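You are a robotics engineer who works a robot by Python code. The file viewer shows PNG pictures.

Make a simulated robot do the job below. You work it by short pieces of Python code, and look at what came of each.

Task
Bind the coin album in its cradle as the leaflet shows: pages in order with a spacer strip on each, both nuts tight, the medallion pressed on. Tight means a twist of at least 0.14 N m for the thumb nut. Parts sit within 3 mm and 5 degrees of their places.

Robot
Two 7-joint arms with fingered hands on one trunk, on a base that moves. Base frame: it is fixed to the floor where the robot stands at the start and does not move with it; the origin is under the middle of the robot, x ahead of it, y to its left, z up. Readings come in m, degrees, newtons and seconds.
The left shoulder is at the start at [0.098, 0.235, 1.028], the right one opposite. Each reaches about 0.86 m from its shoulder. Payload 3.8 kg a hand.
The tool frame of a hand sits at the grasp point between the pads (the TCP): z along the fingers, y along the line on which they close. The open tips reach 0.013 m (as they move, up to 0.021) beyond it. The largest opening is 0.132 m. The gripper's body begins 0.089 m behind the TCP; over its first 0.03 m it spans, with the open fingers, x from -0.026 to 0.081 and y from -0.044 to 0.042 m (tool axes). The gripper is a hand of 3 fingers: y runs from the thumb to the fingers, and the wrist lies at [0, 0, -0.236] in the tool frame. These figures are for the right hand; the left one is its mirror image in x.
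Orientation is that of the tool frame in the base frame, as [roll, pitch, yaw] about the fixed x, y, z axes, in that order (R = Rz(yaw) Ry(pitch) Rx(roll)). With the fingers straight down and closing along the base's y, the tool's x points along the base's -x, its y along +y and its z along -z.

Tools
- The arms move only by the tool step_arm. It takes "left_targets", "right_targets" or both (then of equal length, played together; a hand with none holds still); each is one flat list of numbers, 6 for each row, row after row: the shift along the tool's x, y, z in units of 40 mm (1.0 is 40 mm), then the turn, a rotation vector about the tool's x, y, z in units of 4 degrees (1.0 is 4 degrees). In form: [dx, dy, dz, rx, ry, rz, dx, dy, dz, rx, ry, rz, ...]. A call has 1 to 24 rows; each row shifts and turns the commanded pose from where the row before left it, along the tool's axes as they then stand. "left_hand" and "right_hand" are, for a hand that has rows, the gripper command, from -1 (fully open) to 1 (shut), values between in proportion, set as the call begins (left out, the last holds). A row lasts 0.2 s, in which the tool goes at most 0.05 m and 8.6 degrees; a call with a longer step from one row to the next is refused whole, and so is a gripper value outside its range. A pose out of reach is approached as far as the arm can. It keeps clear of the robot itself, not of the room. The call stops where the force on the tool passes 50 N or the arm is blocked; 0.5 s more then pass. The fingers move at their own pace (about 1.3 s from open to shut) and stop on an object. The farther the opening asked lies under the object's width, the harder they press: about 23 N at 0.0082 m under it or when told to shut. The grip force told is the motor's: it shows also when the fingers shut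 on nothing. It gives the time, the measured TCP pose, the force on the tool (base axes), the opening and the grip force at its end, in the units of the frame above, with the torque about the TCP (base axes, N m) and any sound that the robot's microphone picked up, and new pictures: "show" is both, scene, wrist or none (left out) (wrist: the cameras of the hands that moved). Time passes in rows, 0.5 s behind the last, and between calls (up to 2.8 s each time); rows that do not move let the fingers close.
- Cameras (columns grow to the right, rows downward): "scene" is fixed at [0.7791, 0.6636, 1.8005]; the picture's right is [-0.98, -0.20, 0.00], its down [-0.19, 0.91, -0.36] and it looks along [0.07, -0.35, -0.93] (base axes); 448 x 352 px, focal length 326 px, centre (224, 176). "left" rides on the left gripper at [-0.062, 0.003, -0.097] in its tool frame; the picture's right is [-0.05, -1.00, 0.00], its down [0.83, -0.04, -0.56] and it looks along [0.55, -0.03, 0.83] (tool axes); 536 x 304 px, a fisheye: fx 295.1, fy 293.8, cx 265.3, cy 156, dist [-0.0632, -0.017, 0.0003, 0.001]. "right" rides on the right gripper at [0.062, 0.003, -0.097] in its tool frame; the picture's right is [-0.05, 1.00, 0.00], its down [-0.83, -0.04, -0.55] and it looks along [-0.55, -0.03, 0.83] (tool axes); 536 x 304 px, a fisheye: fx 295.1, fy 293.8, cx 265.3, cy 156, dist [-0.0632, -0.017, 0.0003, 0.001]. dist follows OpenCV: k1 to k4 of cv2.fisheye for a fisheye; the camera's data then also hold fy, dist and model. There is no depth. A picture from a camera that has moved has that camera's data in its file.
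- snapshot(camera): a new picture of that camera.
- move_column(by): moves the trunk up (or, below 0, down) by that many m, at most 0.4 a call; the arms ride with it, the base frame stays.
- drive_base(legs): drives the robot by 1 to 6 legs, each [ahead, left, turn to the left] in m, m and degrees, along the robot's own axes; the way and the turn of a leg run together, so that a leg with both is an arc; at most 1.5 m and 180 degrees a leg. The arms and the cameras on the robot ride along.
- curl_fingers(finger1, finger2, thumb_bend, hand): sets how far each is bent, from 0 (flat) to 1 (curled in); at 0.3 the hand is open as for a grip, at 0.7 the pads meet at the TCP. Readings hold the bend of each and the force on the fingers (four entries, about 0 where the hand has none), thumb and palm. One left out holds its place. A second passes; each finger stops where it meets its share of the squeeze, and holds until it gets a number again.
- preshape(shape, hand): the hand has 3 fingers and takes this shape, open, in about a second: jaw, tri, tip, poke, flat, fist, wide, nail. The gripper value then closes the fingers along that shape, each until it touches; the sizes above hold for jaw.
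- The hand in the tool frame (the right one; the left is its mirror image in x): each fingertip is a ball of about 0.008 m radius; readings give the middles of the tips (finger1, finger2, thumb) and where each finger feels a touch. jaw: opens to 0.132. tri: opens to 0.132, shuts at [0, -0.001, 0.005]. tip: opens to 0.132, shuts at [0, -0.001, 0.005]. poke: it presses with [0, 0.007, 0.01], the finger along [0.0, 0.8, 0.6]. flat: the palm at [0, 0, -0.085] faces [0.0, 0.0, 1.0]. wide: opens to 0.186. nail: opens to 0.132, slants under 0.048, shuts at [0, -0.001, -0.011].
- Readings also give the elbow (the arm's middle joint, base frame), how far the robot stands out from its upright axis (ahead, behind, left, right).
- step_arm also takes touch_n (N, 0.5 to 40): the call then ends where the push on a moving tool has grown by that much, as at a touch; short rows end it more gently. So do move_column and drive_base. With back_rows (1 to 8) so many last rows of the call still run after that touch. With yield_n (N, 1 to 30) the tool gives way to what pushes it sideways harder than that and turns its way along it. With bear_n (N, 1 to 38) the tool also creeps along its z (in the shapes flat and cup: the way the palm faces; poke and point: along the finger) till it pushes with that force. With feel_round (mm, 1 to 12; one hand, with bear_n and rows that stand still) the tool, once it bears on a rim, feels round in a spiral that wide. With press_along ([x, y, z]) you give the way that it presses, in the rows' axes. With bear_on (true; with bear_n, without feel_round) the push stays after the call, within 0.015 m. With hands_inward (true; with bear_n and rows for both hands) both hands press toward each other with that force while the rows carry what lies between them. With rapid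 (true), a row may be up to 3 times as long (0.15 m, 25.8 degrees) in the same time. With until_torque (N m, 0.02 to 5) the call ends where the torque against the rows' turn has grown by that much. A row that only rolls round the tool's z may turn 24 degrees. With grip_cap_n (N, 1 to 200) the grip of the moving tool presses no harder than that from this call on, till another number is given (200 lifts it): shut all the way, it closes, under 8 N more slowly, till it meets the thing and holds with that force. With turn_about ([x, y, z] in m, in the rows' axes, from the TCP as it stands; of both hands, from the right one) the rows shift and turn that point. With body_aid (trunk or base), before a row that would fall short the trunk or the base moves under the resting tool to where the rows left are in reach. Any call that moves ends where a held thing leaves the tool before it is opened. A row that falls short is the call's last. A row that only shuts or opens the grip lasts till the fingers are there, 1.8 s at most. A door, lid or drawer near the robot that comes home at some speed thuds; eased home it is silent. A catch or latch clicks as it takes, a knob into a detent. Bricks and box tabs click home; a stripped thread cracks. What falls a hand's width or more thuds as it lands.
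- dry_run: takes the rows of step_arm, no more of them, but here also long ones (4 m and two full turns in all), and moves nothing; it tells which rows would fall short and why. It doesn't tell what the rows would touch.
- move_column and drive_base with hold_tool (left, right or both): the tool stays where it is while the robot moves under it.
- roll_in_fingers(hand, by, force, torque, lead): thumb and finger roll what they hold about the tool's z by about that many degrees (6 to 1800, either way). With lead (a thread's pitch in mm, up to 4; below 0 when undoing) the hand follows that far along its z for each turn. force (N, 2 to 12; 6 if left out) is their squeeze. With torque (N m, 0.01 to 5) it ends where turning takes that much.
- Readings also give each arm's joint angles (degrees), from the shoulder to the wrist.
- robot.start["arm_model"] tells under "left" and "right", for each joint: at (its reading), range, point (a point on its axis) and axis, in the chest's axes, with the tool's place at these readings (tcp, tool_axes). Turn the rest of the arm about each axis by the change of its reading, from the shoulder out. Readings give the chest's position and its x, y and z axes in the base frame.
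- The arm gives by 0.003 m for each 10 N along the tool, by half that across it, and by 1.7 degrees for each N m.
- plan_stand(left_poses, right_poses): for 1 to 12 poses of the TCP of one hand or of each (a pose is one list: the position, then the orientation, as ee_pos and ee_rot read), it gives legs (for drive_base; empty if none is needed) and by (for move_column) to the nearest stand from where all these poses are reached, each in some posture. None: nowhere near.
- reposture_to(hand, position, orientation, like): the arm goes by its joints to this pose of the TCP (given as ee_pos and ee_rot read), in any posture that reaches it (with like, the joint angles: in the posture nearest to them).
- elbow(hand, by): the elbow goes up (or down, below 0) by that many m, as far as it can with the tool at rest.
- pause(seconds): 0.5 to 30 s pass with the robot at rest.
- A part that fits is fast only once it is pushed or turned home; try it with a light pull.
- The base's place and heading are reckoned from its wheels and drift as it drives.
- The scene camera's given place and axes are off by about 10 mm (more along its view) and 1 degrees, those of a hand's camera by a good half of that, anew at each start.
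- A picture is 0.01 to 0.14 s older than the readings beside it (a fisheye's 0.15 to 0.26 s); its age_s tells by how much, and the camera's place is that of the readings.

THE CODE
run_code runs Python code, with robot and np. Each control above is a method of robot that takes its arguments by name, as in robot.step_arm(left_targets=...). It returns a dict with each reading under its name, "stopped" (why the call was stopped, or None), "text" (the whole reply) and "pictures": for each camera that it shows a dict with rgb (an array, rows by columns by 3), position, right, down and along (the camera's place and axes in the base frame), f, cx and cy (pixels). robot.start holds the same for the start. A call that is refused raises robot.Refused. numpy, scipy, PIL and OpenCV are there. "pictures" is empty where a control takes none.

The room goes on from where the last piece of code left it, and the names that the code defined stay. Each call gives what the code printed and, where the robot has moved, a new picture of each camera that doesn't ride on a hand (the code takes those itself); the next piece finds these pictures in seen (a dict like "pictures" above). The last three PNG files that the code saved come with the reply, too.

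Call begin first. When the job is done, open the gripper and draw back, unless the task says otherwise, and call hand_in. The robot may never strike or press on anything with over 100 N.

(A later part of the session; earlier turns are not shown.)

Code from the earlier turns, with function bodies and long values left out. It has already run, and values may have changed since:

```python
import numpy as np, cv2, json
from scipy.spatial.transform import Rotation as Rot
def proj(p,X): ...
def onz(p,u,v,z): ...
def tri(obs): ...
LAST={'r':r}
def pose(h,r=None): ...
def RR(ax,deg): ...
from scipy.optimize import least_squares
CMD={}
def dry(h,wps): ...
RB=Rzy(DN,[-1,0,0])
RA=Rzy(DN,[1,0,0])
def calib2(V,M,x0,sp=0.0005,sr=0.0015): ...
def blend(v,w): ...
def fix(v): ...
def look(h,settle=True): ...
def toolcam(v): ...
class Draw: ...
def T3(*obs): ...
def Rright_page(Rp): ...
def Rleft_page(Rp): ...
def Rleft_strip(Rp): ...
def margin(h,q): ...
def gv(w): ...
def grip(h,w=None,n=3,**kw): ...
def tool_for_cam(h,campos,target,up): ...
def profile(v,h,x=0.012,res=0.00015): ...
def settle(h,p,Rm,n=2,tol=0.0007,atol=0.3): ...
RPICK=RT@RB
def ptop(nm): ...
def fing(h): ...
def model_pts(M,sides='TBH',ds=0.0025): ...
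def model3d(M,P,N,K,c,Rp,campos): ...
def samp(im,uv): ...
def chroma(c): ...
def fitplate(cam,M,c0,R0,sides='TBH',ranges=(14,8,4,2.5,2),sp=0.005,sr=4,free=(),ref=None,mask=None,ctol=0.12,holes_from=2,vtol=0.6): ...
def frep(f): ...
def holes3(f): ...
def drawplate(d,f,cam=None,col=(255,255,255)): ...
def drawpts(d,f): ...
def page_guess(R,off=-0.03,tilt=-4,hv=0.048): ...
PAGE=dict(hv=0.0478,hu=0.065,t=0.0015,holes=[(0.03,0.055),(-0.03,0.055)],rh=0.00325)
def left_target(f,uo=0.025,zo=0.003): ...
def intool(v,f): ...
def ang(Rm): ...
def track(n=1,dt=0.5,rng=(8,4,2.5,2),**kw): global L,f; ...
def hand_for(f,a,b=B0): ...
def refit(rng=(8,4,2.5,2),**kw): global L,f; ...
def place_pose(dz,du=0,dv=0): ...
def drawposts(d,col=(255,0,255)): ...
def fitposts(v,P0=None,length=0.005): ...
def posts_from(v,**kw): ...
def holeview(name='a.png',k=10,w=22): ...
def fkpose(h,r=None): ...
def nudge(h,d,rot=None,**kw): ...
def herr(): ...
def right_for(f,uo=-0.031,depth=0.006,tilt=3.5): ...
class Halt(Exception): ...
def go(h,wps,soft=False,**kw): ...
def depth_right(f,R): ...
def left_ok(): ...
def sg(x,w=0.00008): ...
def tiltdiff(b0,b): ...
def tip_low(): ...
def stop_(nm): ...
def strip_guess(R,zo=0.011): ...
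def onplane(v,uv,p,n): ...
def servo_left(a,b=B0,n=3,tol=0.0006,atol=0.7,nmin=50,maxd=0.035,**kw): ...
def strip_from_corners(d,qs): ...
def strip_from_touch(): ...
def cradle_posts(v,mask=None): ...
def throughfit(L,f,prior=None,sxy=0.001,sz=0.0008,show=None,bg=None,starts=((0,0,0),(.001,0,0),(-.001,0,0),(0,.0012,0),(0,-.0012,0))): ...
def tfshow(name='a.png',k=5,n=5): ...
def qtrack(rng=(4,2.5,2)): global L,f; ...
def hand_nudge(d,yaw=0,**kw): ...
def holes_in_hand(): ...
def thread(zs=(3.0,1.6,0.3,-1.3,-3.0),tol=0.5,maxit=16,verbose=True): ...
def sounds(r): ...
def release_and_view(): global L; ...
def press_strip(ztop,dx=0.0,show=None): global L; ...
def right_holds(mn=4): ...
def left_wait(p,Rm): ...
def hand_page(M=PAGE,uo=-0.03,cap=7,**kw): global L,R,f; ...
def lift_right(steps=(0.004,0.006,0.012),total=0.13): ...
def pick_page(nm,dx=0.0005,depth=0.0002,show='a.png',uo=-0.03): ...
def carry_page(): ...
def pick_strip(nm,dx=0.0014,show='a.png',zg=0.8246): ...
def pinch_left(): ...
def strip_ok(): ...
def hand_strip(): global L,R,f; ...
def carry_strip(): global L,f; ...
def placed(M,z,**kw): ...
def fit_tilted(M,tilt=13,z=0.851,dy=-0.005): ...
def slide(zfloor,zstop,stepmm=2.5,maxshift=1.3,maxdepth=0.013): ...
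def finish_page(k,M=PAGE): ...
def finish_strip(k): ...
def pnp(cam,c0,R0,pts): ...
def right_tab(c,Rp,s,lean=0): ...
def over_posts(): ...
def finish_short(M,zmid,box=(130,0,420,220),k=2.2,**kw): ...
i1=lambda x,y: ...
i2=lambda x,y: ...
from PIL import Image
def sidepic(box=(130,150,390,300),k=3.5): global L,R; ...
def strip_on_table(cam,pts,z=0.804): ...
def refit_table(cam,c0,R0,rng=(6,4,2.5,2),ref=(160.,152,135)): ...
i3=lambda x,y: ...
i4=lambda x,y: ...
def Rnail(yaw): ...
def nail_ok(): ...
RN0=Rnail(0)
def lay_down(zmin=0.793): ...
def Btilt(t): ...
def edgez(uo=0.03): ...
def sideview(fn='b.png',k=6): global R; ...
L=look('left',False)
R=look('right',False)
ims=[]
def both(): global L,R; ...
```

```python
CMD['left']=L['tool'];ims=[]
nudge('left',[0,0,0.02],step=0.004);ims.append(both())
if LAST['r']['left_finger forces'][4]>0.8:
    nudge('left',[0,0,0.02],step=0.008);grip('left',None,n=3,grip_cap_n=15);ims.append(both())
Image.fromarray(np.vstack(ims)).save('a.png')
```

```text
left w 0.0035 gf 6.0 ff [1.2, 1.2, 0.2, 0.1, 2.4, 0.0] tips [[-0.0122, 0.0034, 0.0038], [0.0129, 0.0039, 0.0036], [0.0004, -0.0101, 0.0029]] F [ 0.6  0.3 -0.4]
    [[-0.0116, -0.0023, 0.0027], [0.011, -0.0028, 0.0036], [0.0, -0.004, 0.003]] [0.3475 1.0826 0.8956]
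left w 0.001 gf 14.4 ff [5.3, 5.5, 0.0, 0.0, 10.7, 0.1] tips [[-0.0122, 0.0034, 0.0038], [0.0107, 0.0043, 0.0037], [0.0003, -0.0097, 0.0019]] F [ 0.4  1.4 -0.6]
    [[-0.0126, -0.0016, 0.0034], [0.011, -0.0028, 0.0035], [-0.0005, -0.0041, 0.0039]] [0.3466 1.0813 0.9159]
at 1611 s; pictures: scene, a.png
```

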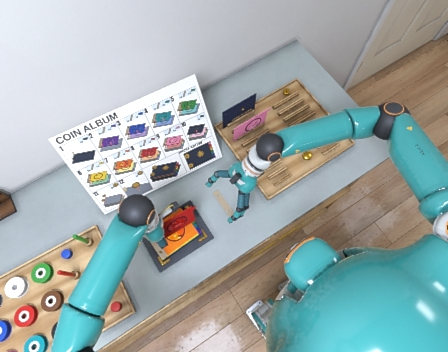

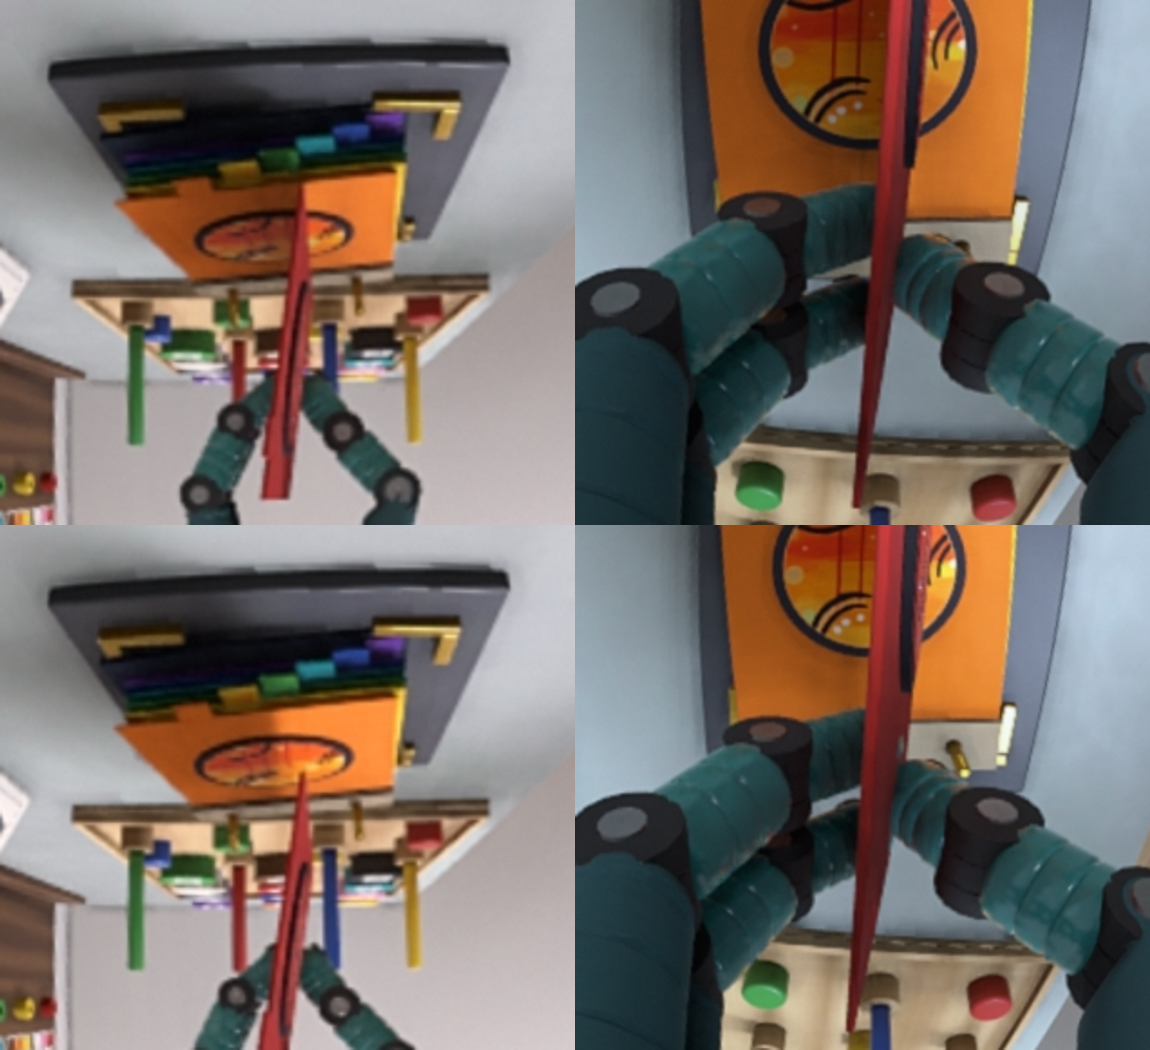

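```python
grip('left',None,n=1,grip_cap_n=200);CMD['left']=pose('left')
go('left',[([0.346,1.08,0.95],RA),([0.32,1.02,0.95],RN0)],step=0.02,ang=5);fing('left')
L=look('left');R=look('right',False);Draw(R,(0,0,536,304),2).save('a.png');Draw(L,(0,0,536,304),2).save('b.png')
print(dry('left',[([0.35,0.95,0.98],RA),([0.437,0.687,0.98],RA),([0.437,0.687,0.855],RA)]))
```

```text
left w 0.0008 gf 23.2 ff [9.7, 9.6, 0.0, 0.1, 19.2, 0.1] tips [[-0.0121, 0.003, 0.0034], [0.0107, 0.0043, 0.0037], [-0.0003, -0.0081, 0.0019]] F [-0.6 -0.1 -0.8]
left hand would fall short: row 8, 9, 10, 11 (row 8: the arm would meet the other arm; short by 0.04 m and 0.0 degrees; the last pose is in reach with the trunk moved by -0.15 m; with body_aid the robot looks for a place from which the rows are in reach)
left fingertips at the last pose, as now bent (base frame): [[0.789, 0.16, 0.851], [0.806, 0.177, 0.851], [0.79, 0.176, 0.853]]
at 1617 s; pictures: scene, a.png, b.png
```

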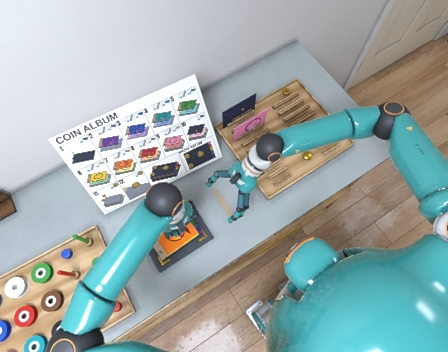

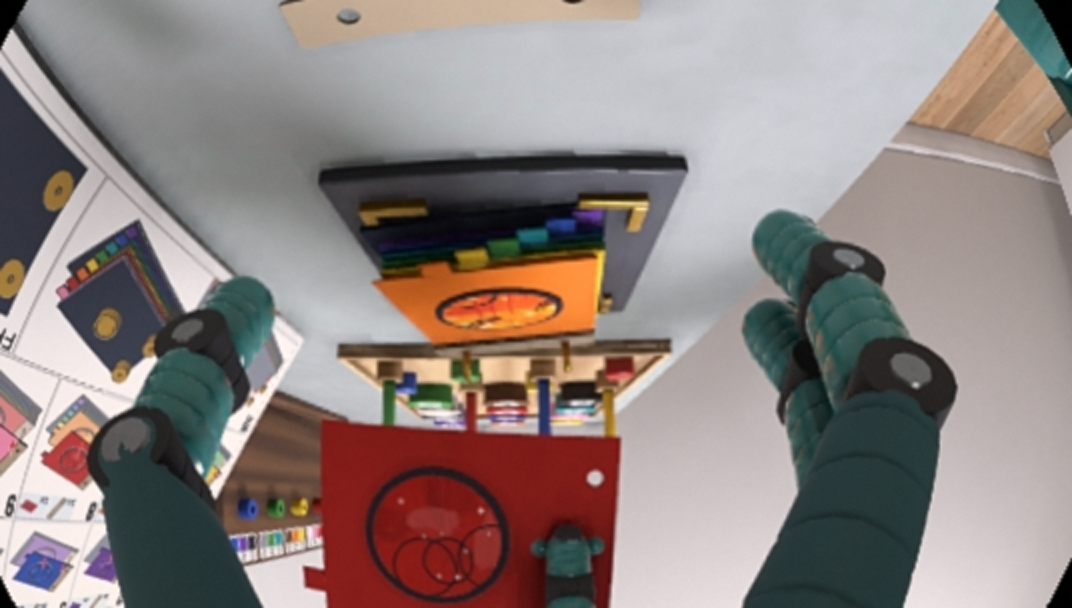

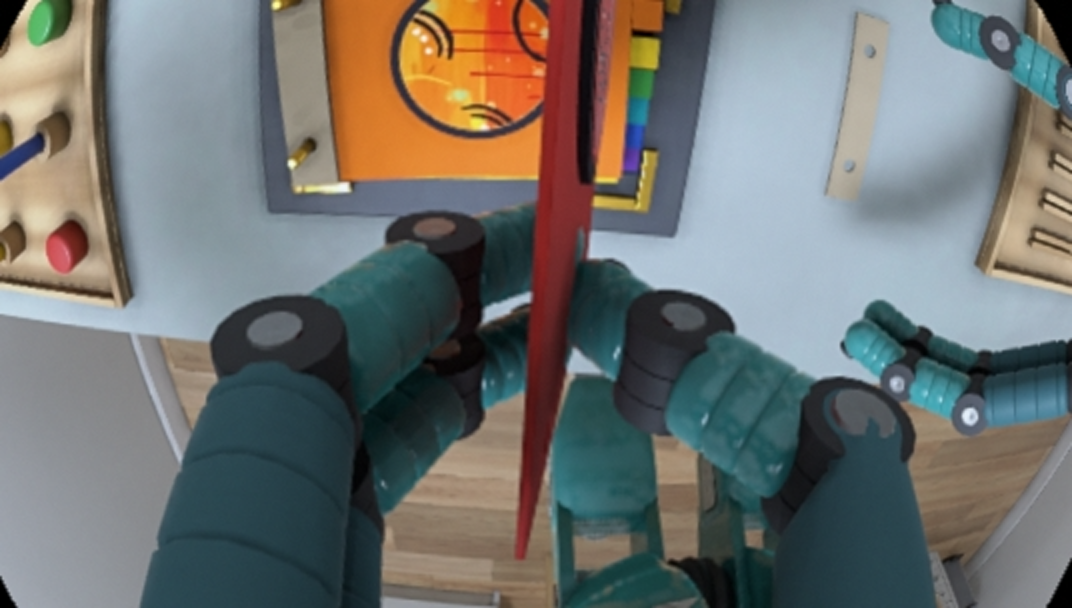

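```python
P,Rm=L['tool'];R0=np.column_stack([-Rm[:,2],Rm[:,0],-Rm[:,1]]);print(np.linalg.det(R0))
c0=P+0.003*Rm[:,2]-0.045*Rm[:,0]-0.002*Rm[:,1]
c0,R0=pnp(R,c0,R0,[((-0.0478,-0.065),(321/2,420/2)),((-0.0478,0.065),(621/2,438/2)),((-0.03,0.055),(595/2,478/2))])
f=fitplate(R,PAGE,c0,R0,sides='TBHE',ranges=(8,4,2.5,2),sp=0.004,sr=3);frep(f);a,b=intool(L,f);print((a*1000).round(1),b.round(3));RED_IN=(a,b)
d=Draw(R,(130,180,340,304),4);drawplate(d,f);drawpts(d,f);d.save('a.png')
go('right',[([0.33,0.74,1.0],RR([1,0,0],20)@RB),([0.43,0.66,0.98],RPICK),([0.437,0.665,0.90],RPICK)],grip=gv(0.03));R=look('right');RK1=R
Draw(R,(0,0,536,304),2).save('b.png')
```

```text
0.9999999999999982
fit d(mm) [-1.  -0.5 -5.7] deg [1.7 7.4 0.1] extra [] inl 129 / 133 [0, 20] rms 0.15 sd [0.  0.1 0.4] [0.5 0.4 0.1]
[-43.1  -1.5   7.2] [[-0.072  0.997  0.   ]
 [ 0.182  0.013 -0.983]
 [-0.981 -0.07  -0.183]]
at 1620 s; pictures: scene, a.png, b.png
```

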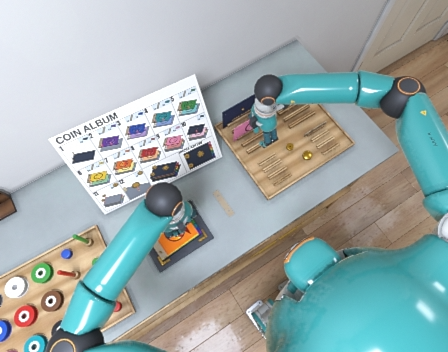

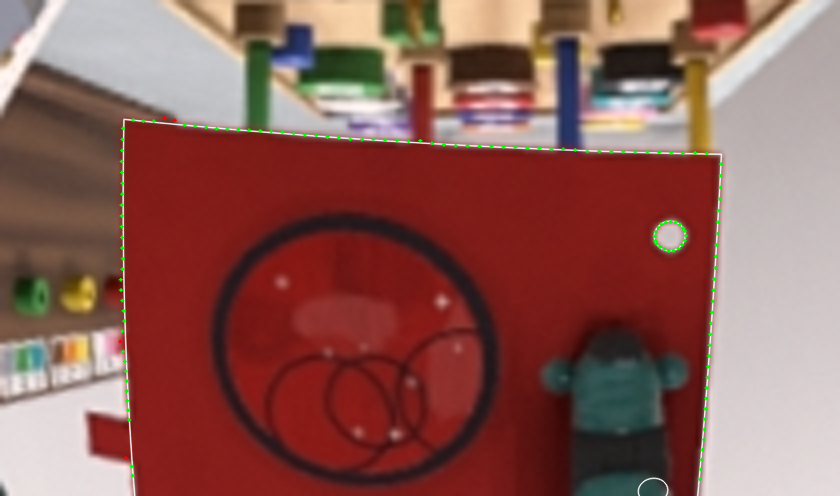

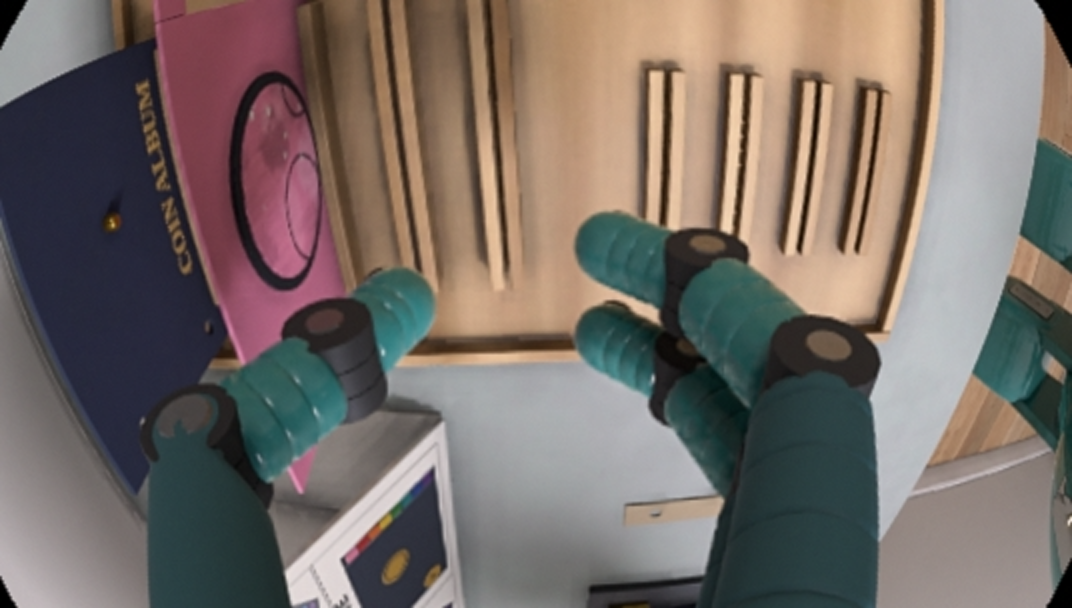

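```python
go('right',[([0.428,0.68,0.86],RPICK)],step=0.015);R=look('right');RK2=R
Draw(RK1,(170,90,290,170),8).save('a.png');Draw(RK2,(170,20,350,200),5.5).save('b.png')
for V in(RK1,RK2): print(V['position'],proj(V,np.array([[0.4372,0.71,0.815]])))
```

```text
[0.4253 0.5994 0.9991] [[259.604  144.5614]]
[0.4151 0.6151 0.961 ] [[239.842  156.1654]]
at 1622 s; pictures: scene, a.png, b.png
```

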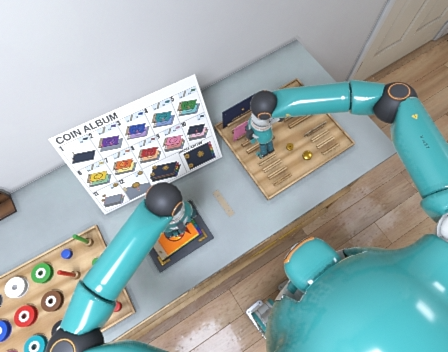

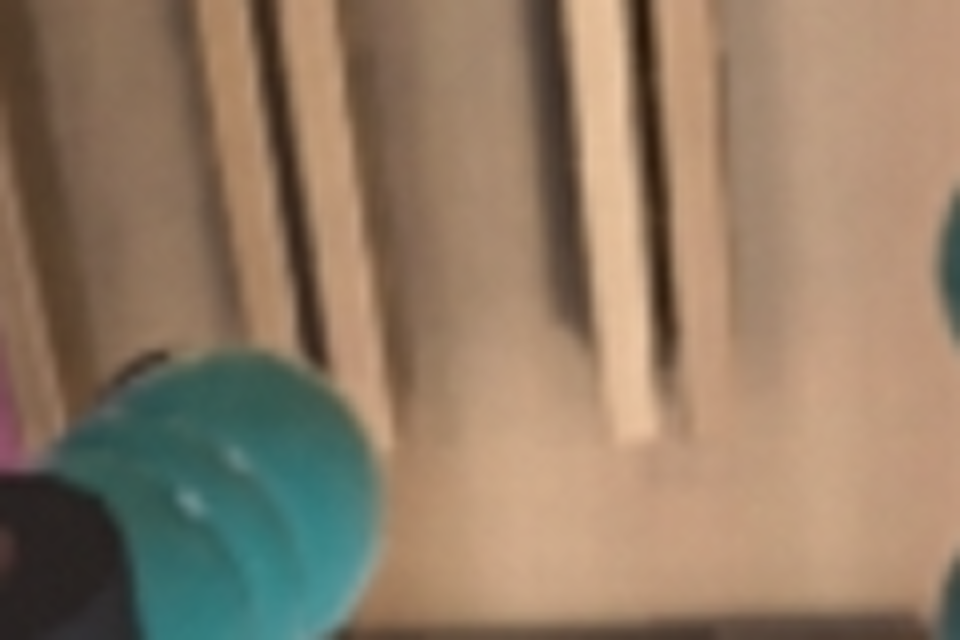

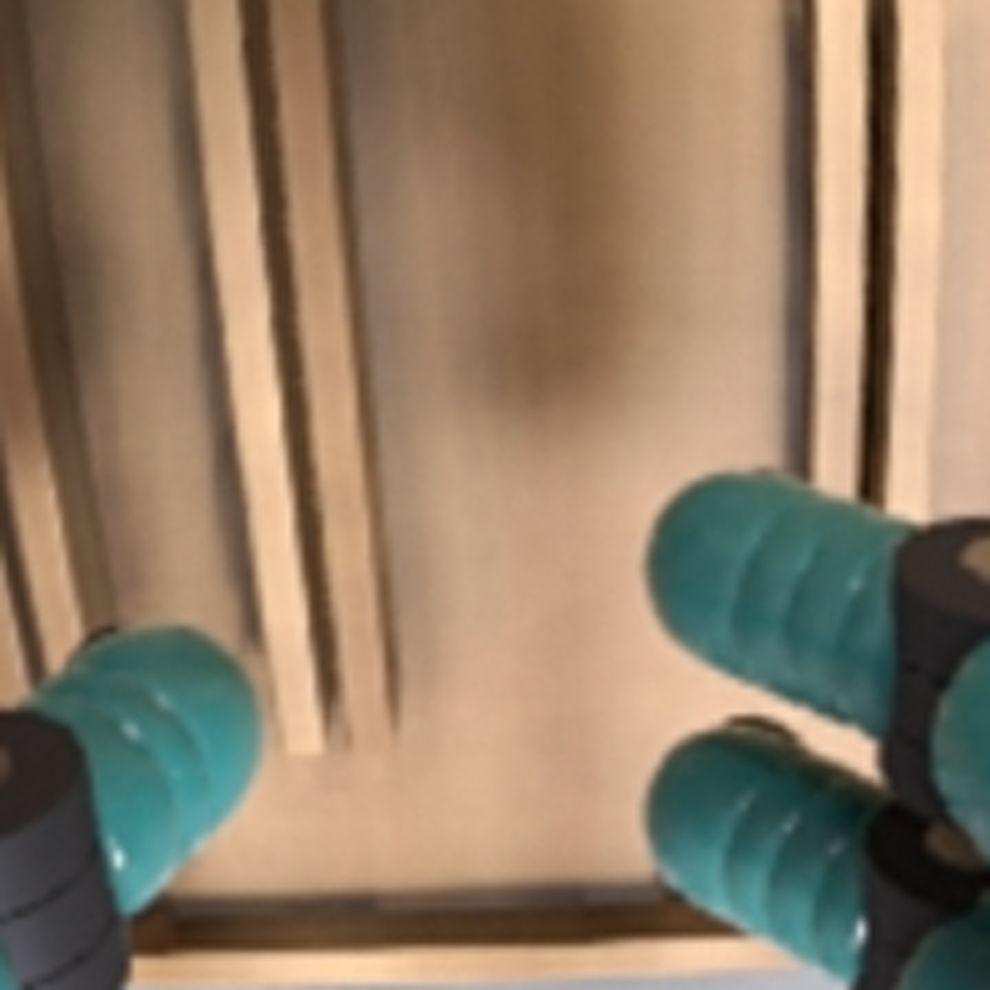

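```python
j1=lambda x,y:(170+x/8-.5,90+y/8-.5);j2=lambda x,y:(170+x/5.5-.5,20+y/5.5-.5)
print(tri([(RK1,*j1(658,443)),(RK2,*j2(325,753))]),tri([(RK1,*j1(693,440)),(RK2,*j2(351,750))]))
for z in(0.813,0.817):
    print(z,[onz(RK2,*j2(x,y),z).round(4).tolist() for x,y in((325,753),(351,750),(241,10),(274,10))],[onz(RK1,x/2,y/2,z).round(4).tolist() for x,y in((485,3),(492,3))])
go('right',[([0.428,0.66,1.0],RPICK),([0.40,0.42,1.02],RPICK)])
print(dry('left',[([0.35,0.95,0.98],RA),([0.437,0.70,0.98],RA),([0.437,0.70,0.86],RA)]))
fing('left')
```

```text
(array([0.4422, 0.7045, 0.8235]), [0.0003, 0.0003]) (array([0.439 , 0.7027, 0.8262]), [0.0004, 0.0004])
0.813 [[0.4444, 0.711, 0.813], [0.4414, 0.7108, 0.813], [0.4425, 0.6297, 0.813], [0.4395, 0.6301, 0.813]] [[0.44, 0.6067, 0.813], [0.4379, 0.6069, 0.813]]
0.817 [[0.4436, 0.7084, 0.817], [0.4407, 0.7082, 0.817], [0.4418, 0.6293, 0.817], [0.4388, 0.6297, 0.817]] [[0.4397, 0.6065, 0.817], [0.4376, 0.6067, 0.817]]
pose error [-0.0042  0.0003  0.001 ] 0.4120562305121097
left hand would fall short: row 11 (row 11: the arm is stretched; short by 0.02 m and 0.0 degrees; the last pose is in reach with the trunk moved by -0.1 m; with body_aid the robot looks for a place from which the rows are in reach)
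left fingertips at the last pose, as now bent (base frame): [[0.798, 0.169, 0.856], [0.816, 0.186, 0.856], [0.799, 0.185, 0.858]]
left w 0.0006 gf 23.5 ff [10.0, 9.3, 0.0, 0.1, 19.2, 0.1] tips [[-0.0121, 0.003, 0.0034], [0.0107, 0.0043, 0.0037], [-0.0003, -0.0081, 0.0019]] F [-0.   0.3 -0.2]
at 1625 s; pictures: scene
```

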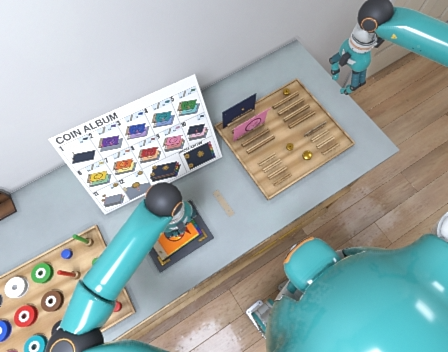

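```python
go('left',[([0.35,0.92,0.97],RA)],step=0.025,ang=6);L=look('left');d=Draw(L,(0,0,536,304),2)
a,b=RED_IN;P,Rm=L['tool'];f=dict(f,c=P+Rm@a,R=Rm@b);drawplate(d,f);d.save('a.png');Draw(L,(220,60,340,304),4).save('b.png')
for tl in(4,8):
    Rk=RR([1,0,0],-tl)@RR([0,0,1],-1.2)@RA
    print(tl,Rk.round(2),dry('left',[([0.44,0.705,0.98],Rk),([0.44,0.705,0.86],Rk)])[:200])
```

```text
4 [[ 0.02  1.    0.  ]
 [ 1.   -0.02 -0.07]
 [-0.07  0.   -1.  ]] every row is in reach
left fingertips at the last pose, as now bent (base frame): [[0.804, 0.17, 0.856], [0.821, 0.187, 0.854], [0.804, 0.187, 0.856]]
8 [[ 0.02  1.    0.  ]
 [ 0.99 -0.02 -0.14]
 [-0.14  0.   -0.99]] every row is in reach
left fingertips at the last pose, as now bent (base frame): [[0.803, 0.17, 0.857], [0.821, 0.186, 0.854], [0.804, 0.187, 0.856]]
at 1629 s; pictures: scene, a.png, b.png
```

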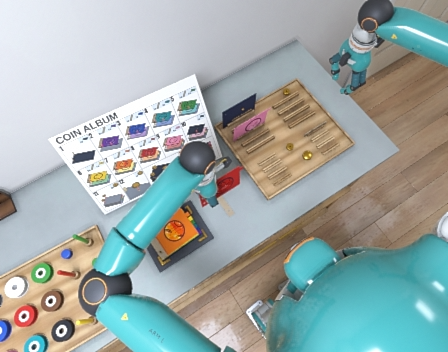

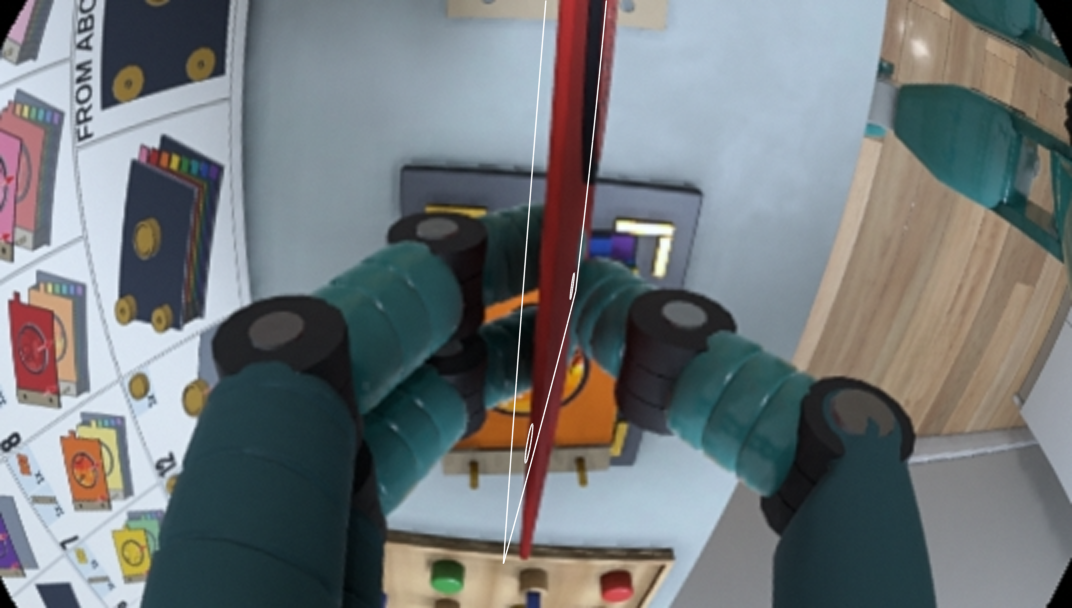

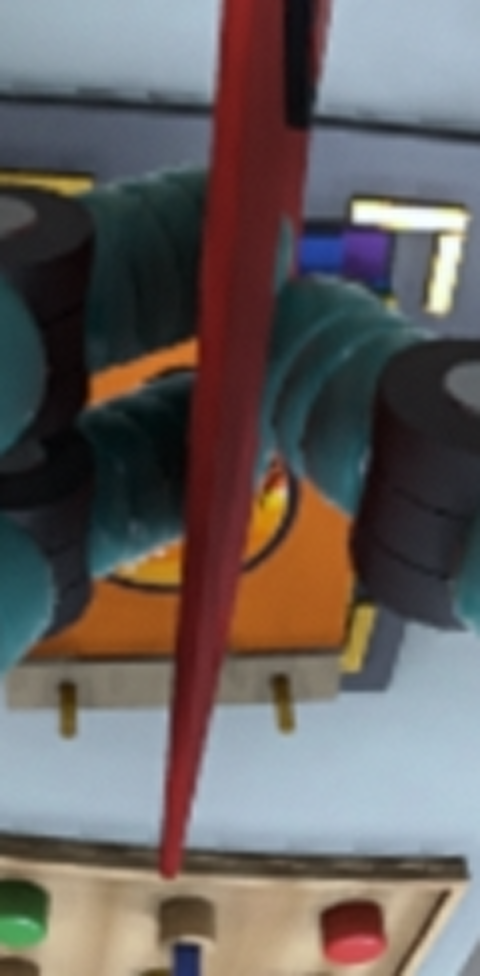

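```python
def edge_res(cam,c,Rp,obs):
    out=[]
    for (v0,u0,v1,u1,n),(x,y) in obs:
        s=np.linspace(0,1,200)[:,None];X=c+(v0+(v1-v0)*s)*Rp[:,0]+(u0+(u1-u0)*s)*Rp[:,1]+n*Rp[:,2];uv=proj(cam,X);o=np.argsort(uv[:,1]);out.append(np.interp(y,uv[o,1],uv[o,0])-x)
    return np.array(out)
TB=(0.0478,-0.02,0.0478,0.065,-0.00075);LF=(-0.0478,-0.02,-0.0478,0.065,0.00075);SF=(-0.0478,0.065,0.0478,0.065,0.00075)
k4=lambda x,y:(220+x/4-.5,60+y/4-.5)
obs=[(TB,(559/2-.5,0)),(TB,k4(222,10)),(TB,k4(205,250)),(TB,k4(187,500)),(TB,k4(162,860)),(LF,k4(308,150)),(LF,k4(302,240)),(SF,k4(243,550)),(SF,k4(207,720))]
def lat(x): Rp=f['R']@Rot.from_rotvec([x[1],x[2],0]).as_matrix();piv=f['c']+0.043*f['R'][:,1];return piv-0.043*Rp[:,1]+x[0]*f['R'][:,2],Rp
s=least_squares(lambda x:np.r_[edge_res(L,*lat(x),obs),x[0]/0.003,x[1:]/0.1],np.zeros(3),x_scale=0.001);print(s.x[0]*1000,np.degrees(s.x[1:]),s.fun.round(2))
c,Rp=lat(s.x);f=dict(f,c=c,R=Rp);a,b=intool(L,f);RED_IN=(a,b);print((a*1000).round(1),b.round(3))
SLOT=np.array([0.4403,0.7035,0.8235]);UTs=np.array([0.021,1,0]);UTs/=np.linalg.norm(UTs);NTs=np.cross([0,0,1],UTs)
def rack_pose(dz,pitch=2,dx=0,yaw=0):
    Rp=RR([0,0,1],yaw)@np.column_stack([[0,0,1],UTs,NTs])@RR([0,0,1],pitch);a,b=RED_IN
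    c=SLOT+[dx,0,dz]+0.0478*Rp[:,0]-0.043*Rp[:,1];Rh=Rp@b.T;return c-Rh@a,Rh,Rp
p,Rh,Rp=rack_pose(0.012);print(p,Rh.round(3),Rp.round(3))
go('left',[(p+[0,0.0,0.08],Rh),(p,Rh)],step=0.02,ang=4)
go('right',[([0.43,0.47,0.91],RR([1,0,0],35)@RPICK)],grip=gv(0.07))
L=look('left');R=look('right',False);P,Rm=L['tool'];f=dict(f,c=P+Rm@a,R=Rm@b)
d=Draw(L,(170,0,370,200),4);drawplate(d,f);d.line([SLOT,SLOT-0.1*UTs],(0,255,255));d.save('a.png');d=Draw(R,(0,0,536,304),2);drawplate(d,f);d.line([SLOT,SLOT-0.1*UTs],(0,255,255));d.save('b.png')
```

```text
1.899829791360934 [ 0.6933 -0.9074] [ 0.42 -0.04 -0.2  -0.4  -1.09 -0.12 -0.97  0.98  1.31  0.63  0.12 -0.16]
[-43.1  -2.8   6.9] [[-0.072  0.997 -0.011]
 [ 0.167  0.001 -0.986]
 [-0.983 -0.073 -0.166]]
[0.4424 0.7058 0.8874] [[ 0.032  0.986  0.164]
 [ 0.994 -0.013 -0.11 ]
 [-0.107  0.167 -0.98 ]] [[ 0.001  0.021 -1.   ]
 [ 0.035  0.999  0.021]
 [ 0.999 -0.035  0.   ]]
pose error [-0.0037  0.0006  0.0011] 0.6333711780133736
at 1634 s; pictures: scene, a.png, b.png
```

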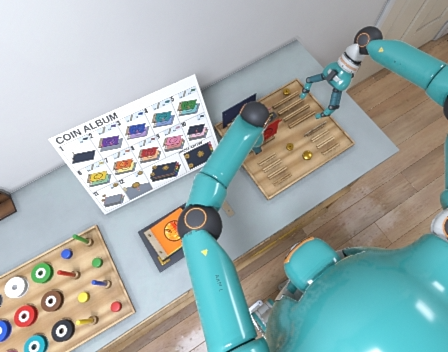

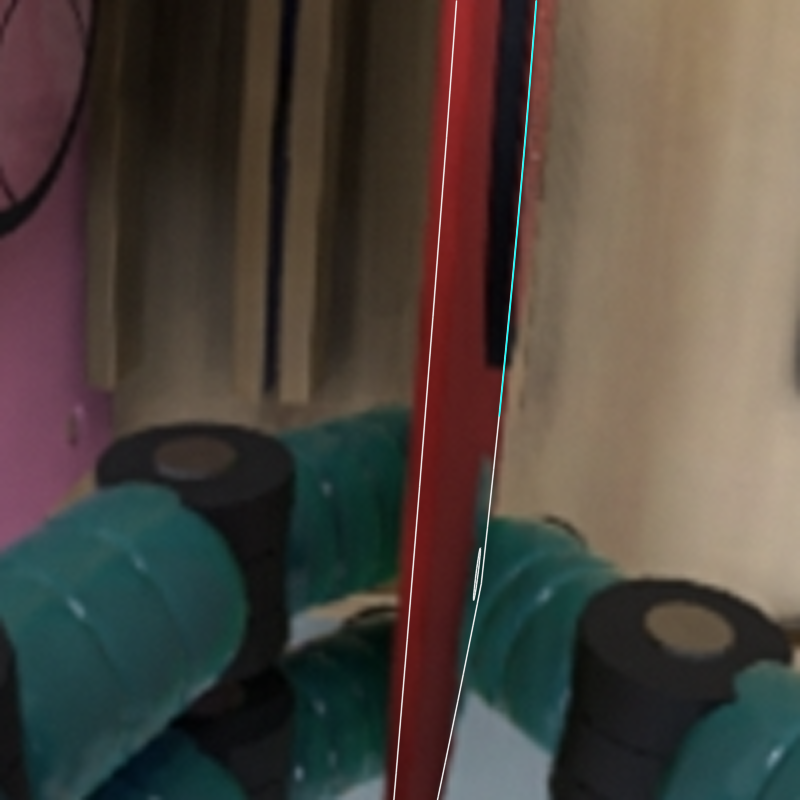

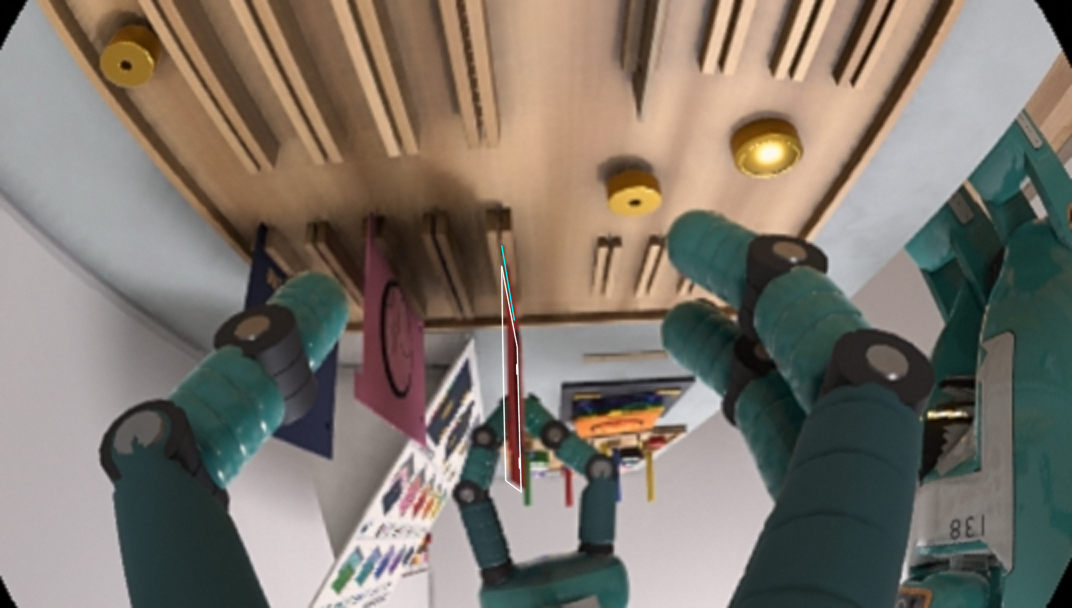

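```python
p,Rh,Rp=rack_pose(0.003);L=settle('left',p,Rh,n=2);print(L['err'])
go('right',[([0.438,0.52,0.895],RR([1,0,0],30)@RPICK)],step=0.015)
def rackview(fn,over=False):
    global L,R,f
    R=look('right');L=look('left',False);P,Rm=L['tool'];a,b=RED_IN;f=dict(f,c=P+Rm@a,R=Rm@b);u=proj(R,SLOT-0.06*UTs).astype(int)
    d=Draw(R,(u[0]-35,u[1]-55,u[0]+35,u[1]+60),9)
    if over: drawplate(d,f);d.line([SLOT,SLOT-0.1*UTs],(0,255,255))
    d.save(fn);print(R['position'])
rackview('a.png');rackview('b.png',True)
```

```text
(array([ 0.6,  0.7, -1.1]), array([-0.04,  0.07,  0.05]))
pose error [-0.0029  0.0005  0.0009] 0.5412009692210354
[0.4237 0.4134 0.9504]
[0.4237 0.4133 0.9503]
at 1639 s; pictures: scene, a.png, b.png
```

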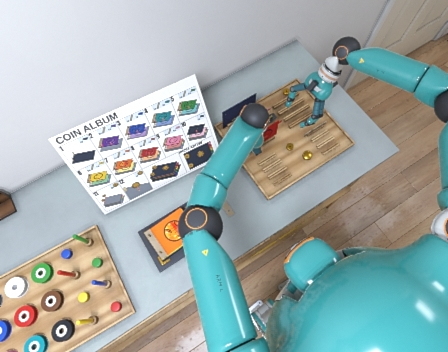

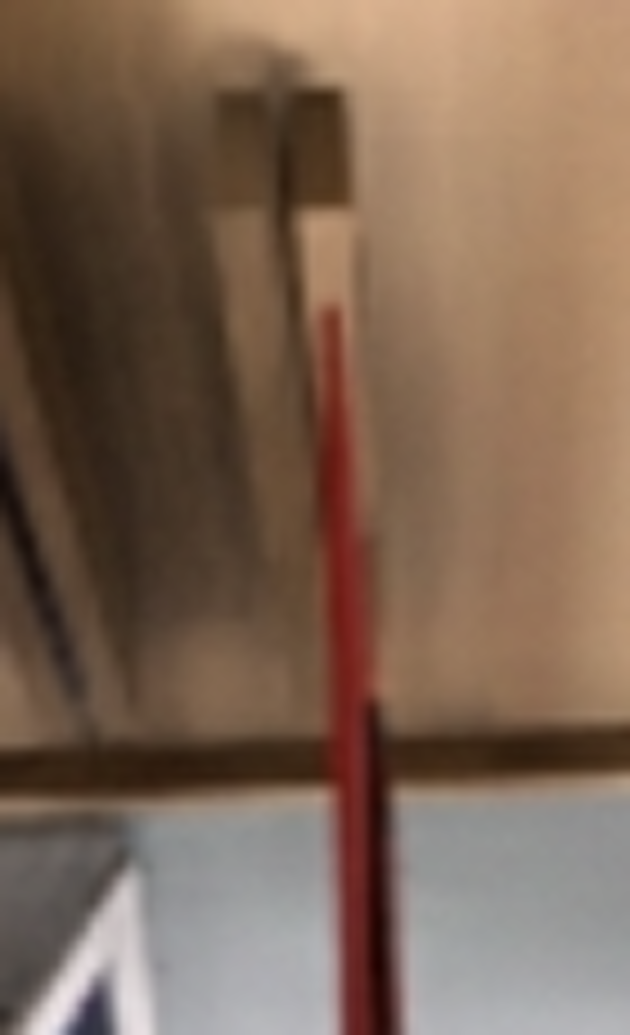

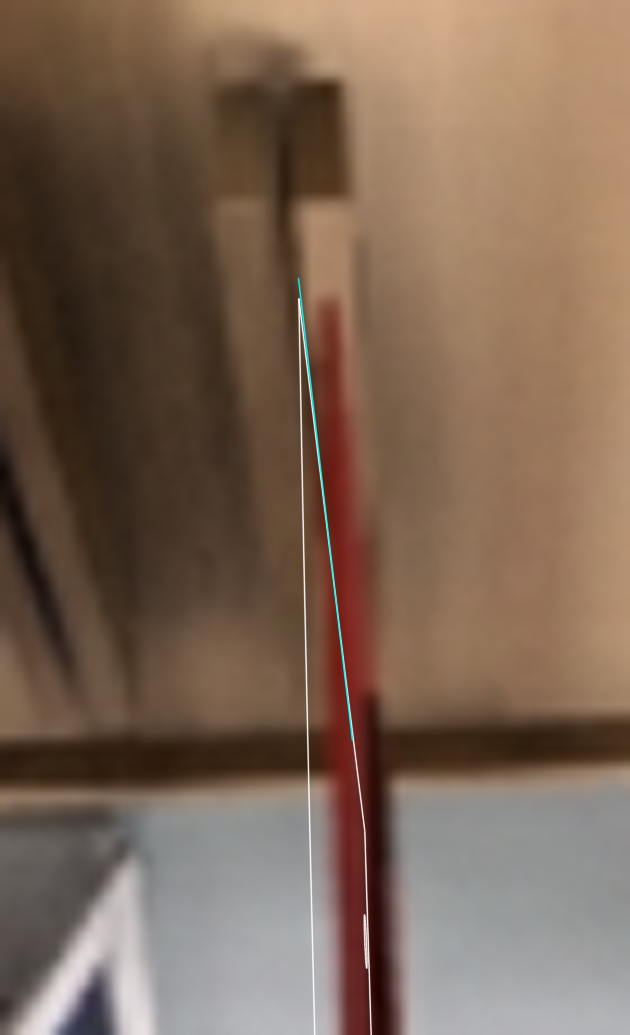

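```python
RV1=R;u=proj(R,SLOT-0.06*UTs).astype(int);U1=(u[0]-35,u[1]-55)
go('right',[([0.385,0.53,0.895],RR([0,0,1],-10)@RR([1,0,0],30)@RPICK)],step=0.015);R=look('right');RV2=R;u=proj(R,SLOT-0.06*UTs).astype(int);U2=(u[0]-50,u[1]-55)
Draw(R,(U2[0],U2[1],U2[0]+100,U2[1]+115),9).save('a.png');Draw(R,(0,0,536,304),2).save('b.png')
```

```text
pose error [-0.0042 -0.      0.0002] 0.2857090105719842
at 1641 s; pictures: scene, a.png, b.png
```

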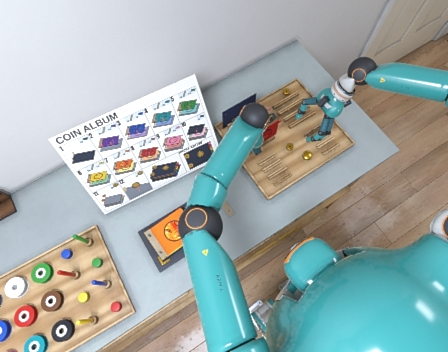

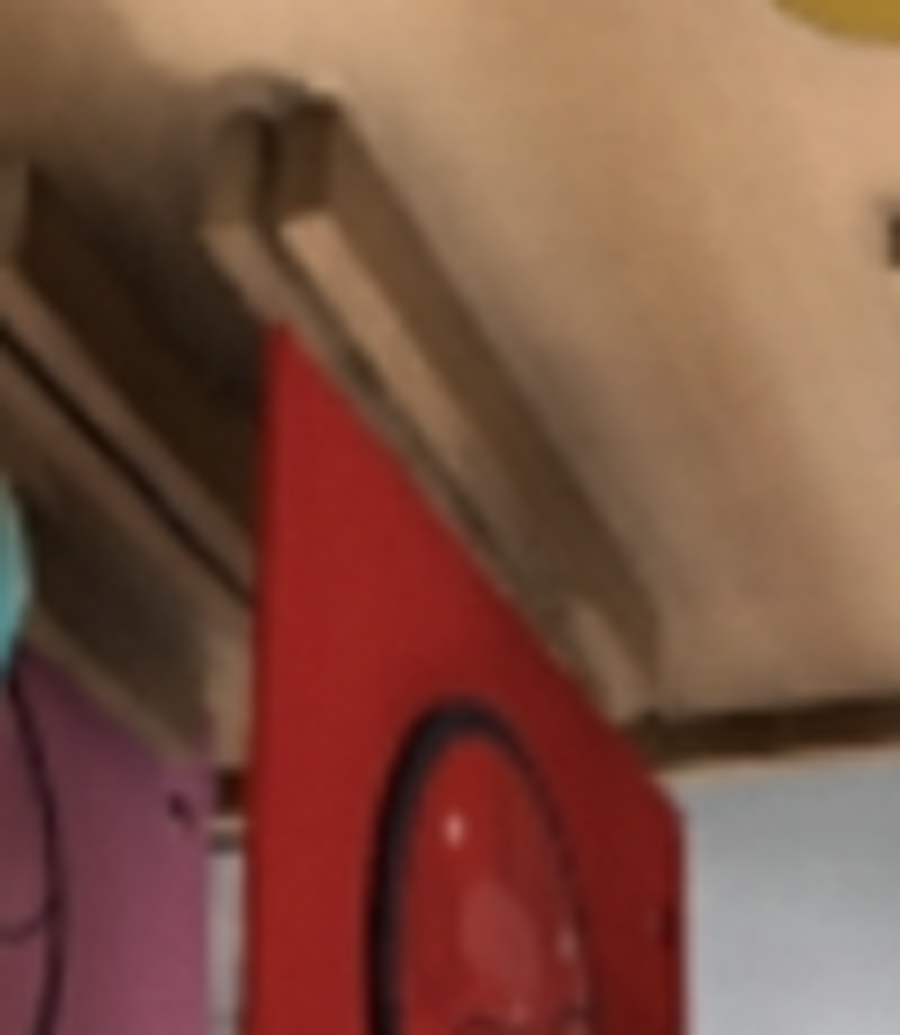

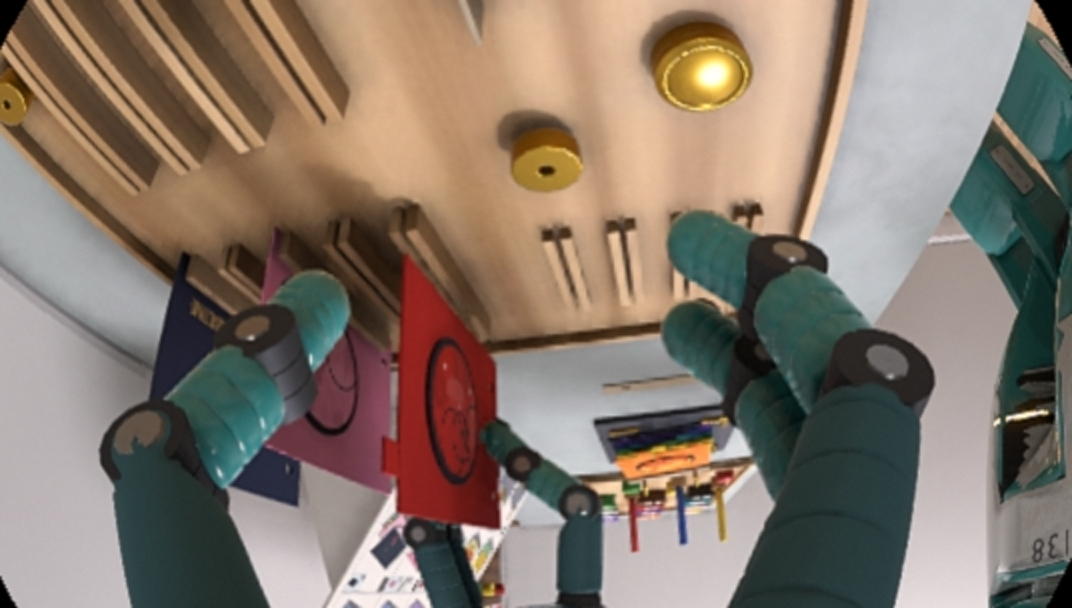

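```python
m1=lambda x,y:(U1[0]+x/9-.5,U1[1]+y/9-.5);m2=lambda x,y:(U2[0]+x/9-.5,U2[1]+y/9-.5)
print('fore corner',tri([(RV1,*m1(330,298)),(RV2,*m2(278,320))]))
print('rail inner',tri([(RV1,*m1(302,200)),(RV2,*m2(280,228))]),'outer',tri([(RV1,*m1(352,199)),(RV2,*m2(326,213))]),'far outer',tri([(RV1,*m1(215,202)),(RV2,*m2(203,236))]))
g=fitplate(RV2,PAGE,f['c']-[0.002,0,0],f['R'],sides='TBH',ranges=(6,4,2.5,2),sp=0.002,sr=1.5,holes_from=9);frep(g)
cor=lambda g:[(g['c']-0.0478*g['R'][:,0]+s*0.065*g['R'][:,1]).round(4) for s in(-1,1)]
print('fit RV2',cor(g),'model',cor(f))
print('rail far end outer top',onz(RV2,*m2(655,700),0.8165))
Draw(RV1,(U1[0],U1[1]+90,U1[0]+70,U1[1]+200),9).save('a.png')
```

```text
fore corner (array([0.4347, 0.5906, 0.8341]), [0.0001, 0.0001])
rail inner (array([0.4371, 0.594 , 0.822 ]), [0.0, 0.0]) outer (array([0.4329, 0.5943, 0.8215]), [0.0003, 0.0003]) far outer (array([0.4443, 0.5936, 0.8217]), [0.0002, 0.0002])
fit d(mm) [ 0.  -0.5 -1.2] deg [-0.4  0.3  1.3] extra [] inl 127 / 131 [0, 0] rms 0.30 sd [0.1 1.  0.2] [0.1 0.1 0.1]
fit RV2 [array([0.4359, 0.5933, 0.8329]), array([0.4397, 0.723 , 0.8254])] model [array([0.4375, 0.5949, 0.8313]), array([0.4403, 0.7248, 0.8268])]
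rail far end outer top [0.4383 0.7092 0.8165]
at 1641 s; pictures: a.png
```

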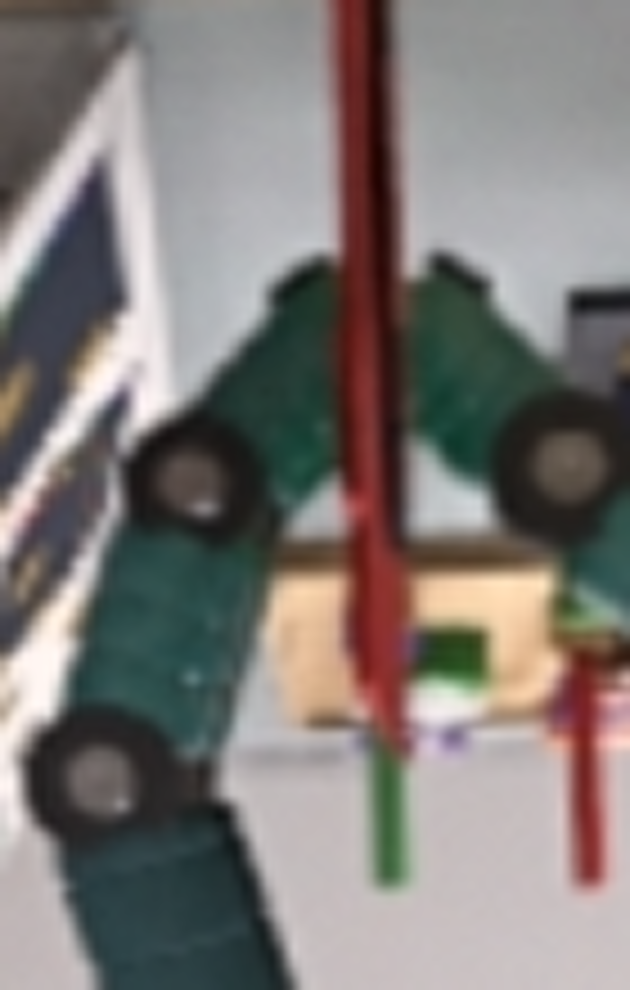

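```python
p,Rh,Rp=rack_pose(-0.001,pitch=1.0,dx=0.0024,yaw=0.66);L=settle('left',p,Rh,n=2,tol=0.0005,atol=0.15);print(L['err']);fing('left')
R=look('right',False);Draw(R,(U2[0],U2[1],U2[0]+100,U2[1]+115),7).save('a.png')
go('right',[([0.448,0.52,0.895],RR([1,0,0],30)@RPICK)],step=0.015);rackview('b.png')
d=Draw(L,(210,0,330,140),6);d.save('c.png')
```

```text
(array([ 0.1, -0.3, -0.2]), array([-0.21,  0.21,  0.16]))
left w 0.0004 gf 23.4 ff [10.3, 10.0, 0.1, 0.0, 20.1, 0.0] tips [[-0.0121, 0.003, 0.0034], [0.0107, 0.0043, 0.0037], [0.0003, -0.0081, 0.0016]] F [-0.6  0.5  0.6]
pose error [-0.0039  0.0006 -0.0013] 0.28953283873091346
[0.4323 0.4124 0.949 ]
at 1645 s; pictures: scene, a.png, b.png, c.png
```

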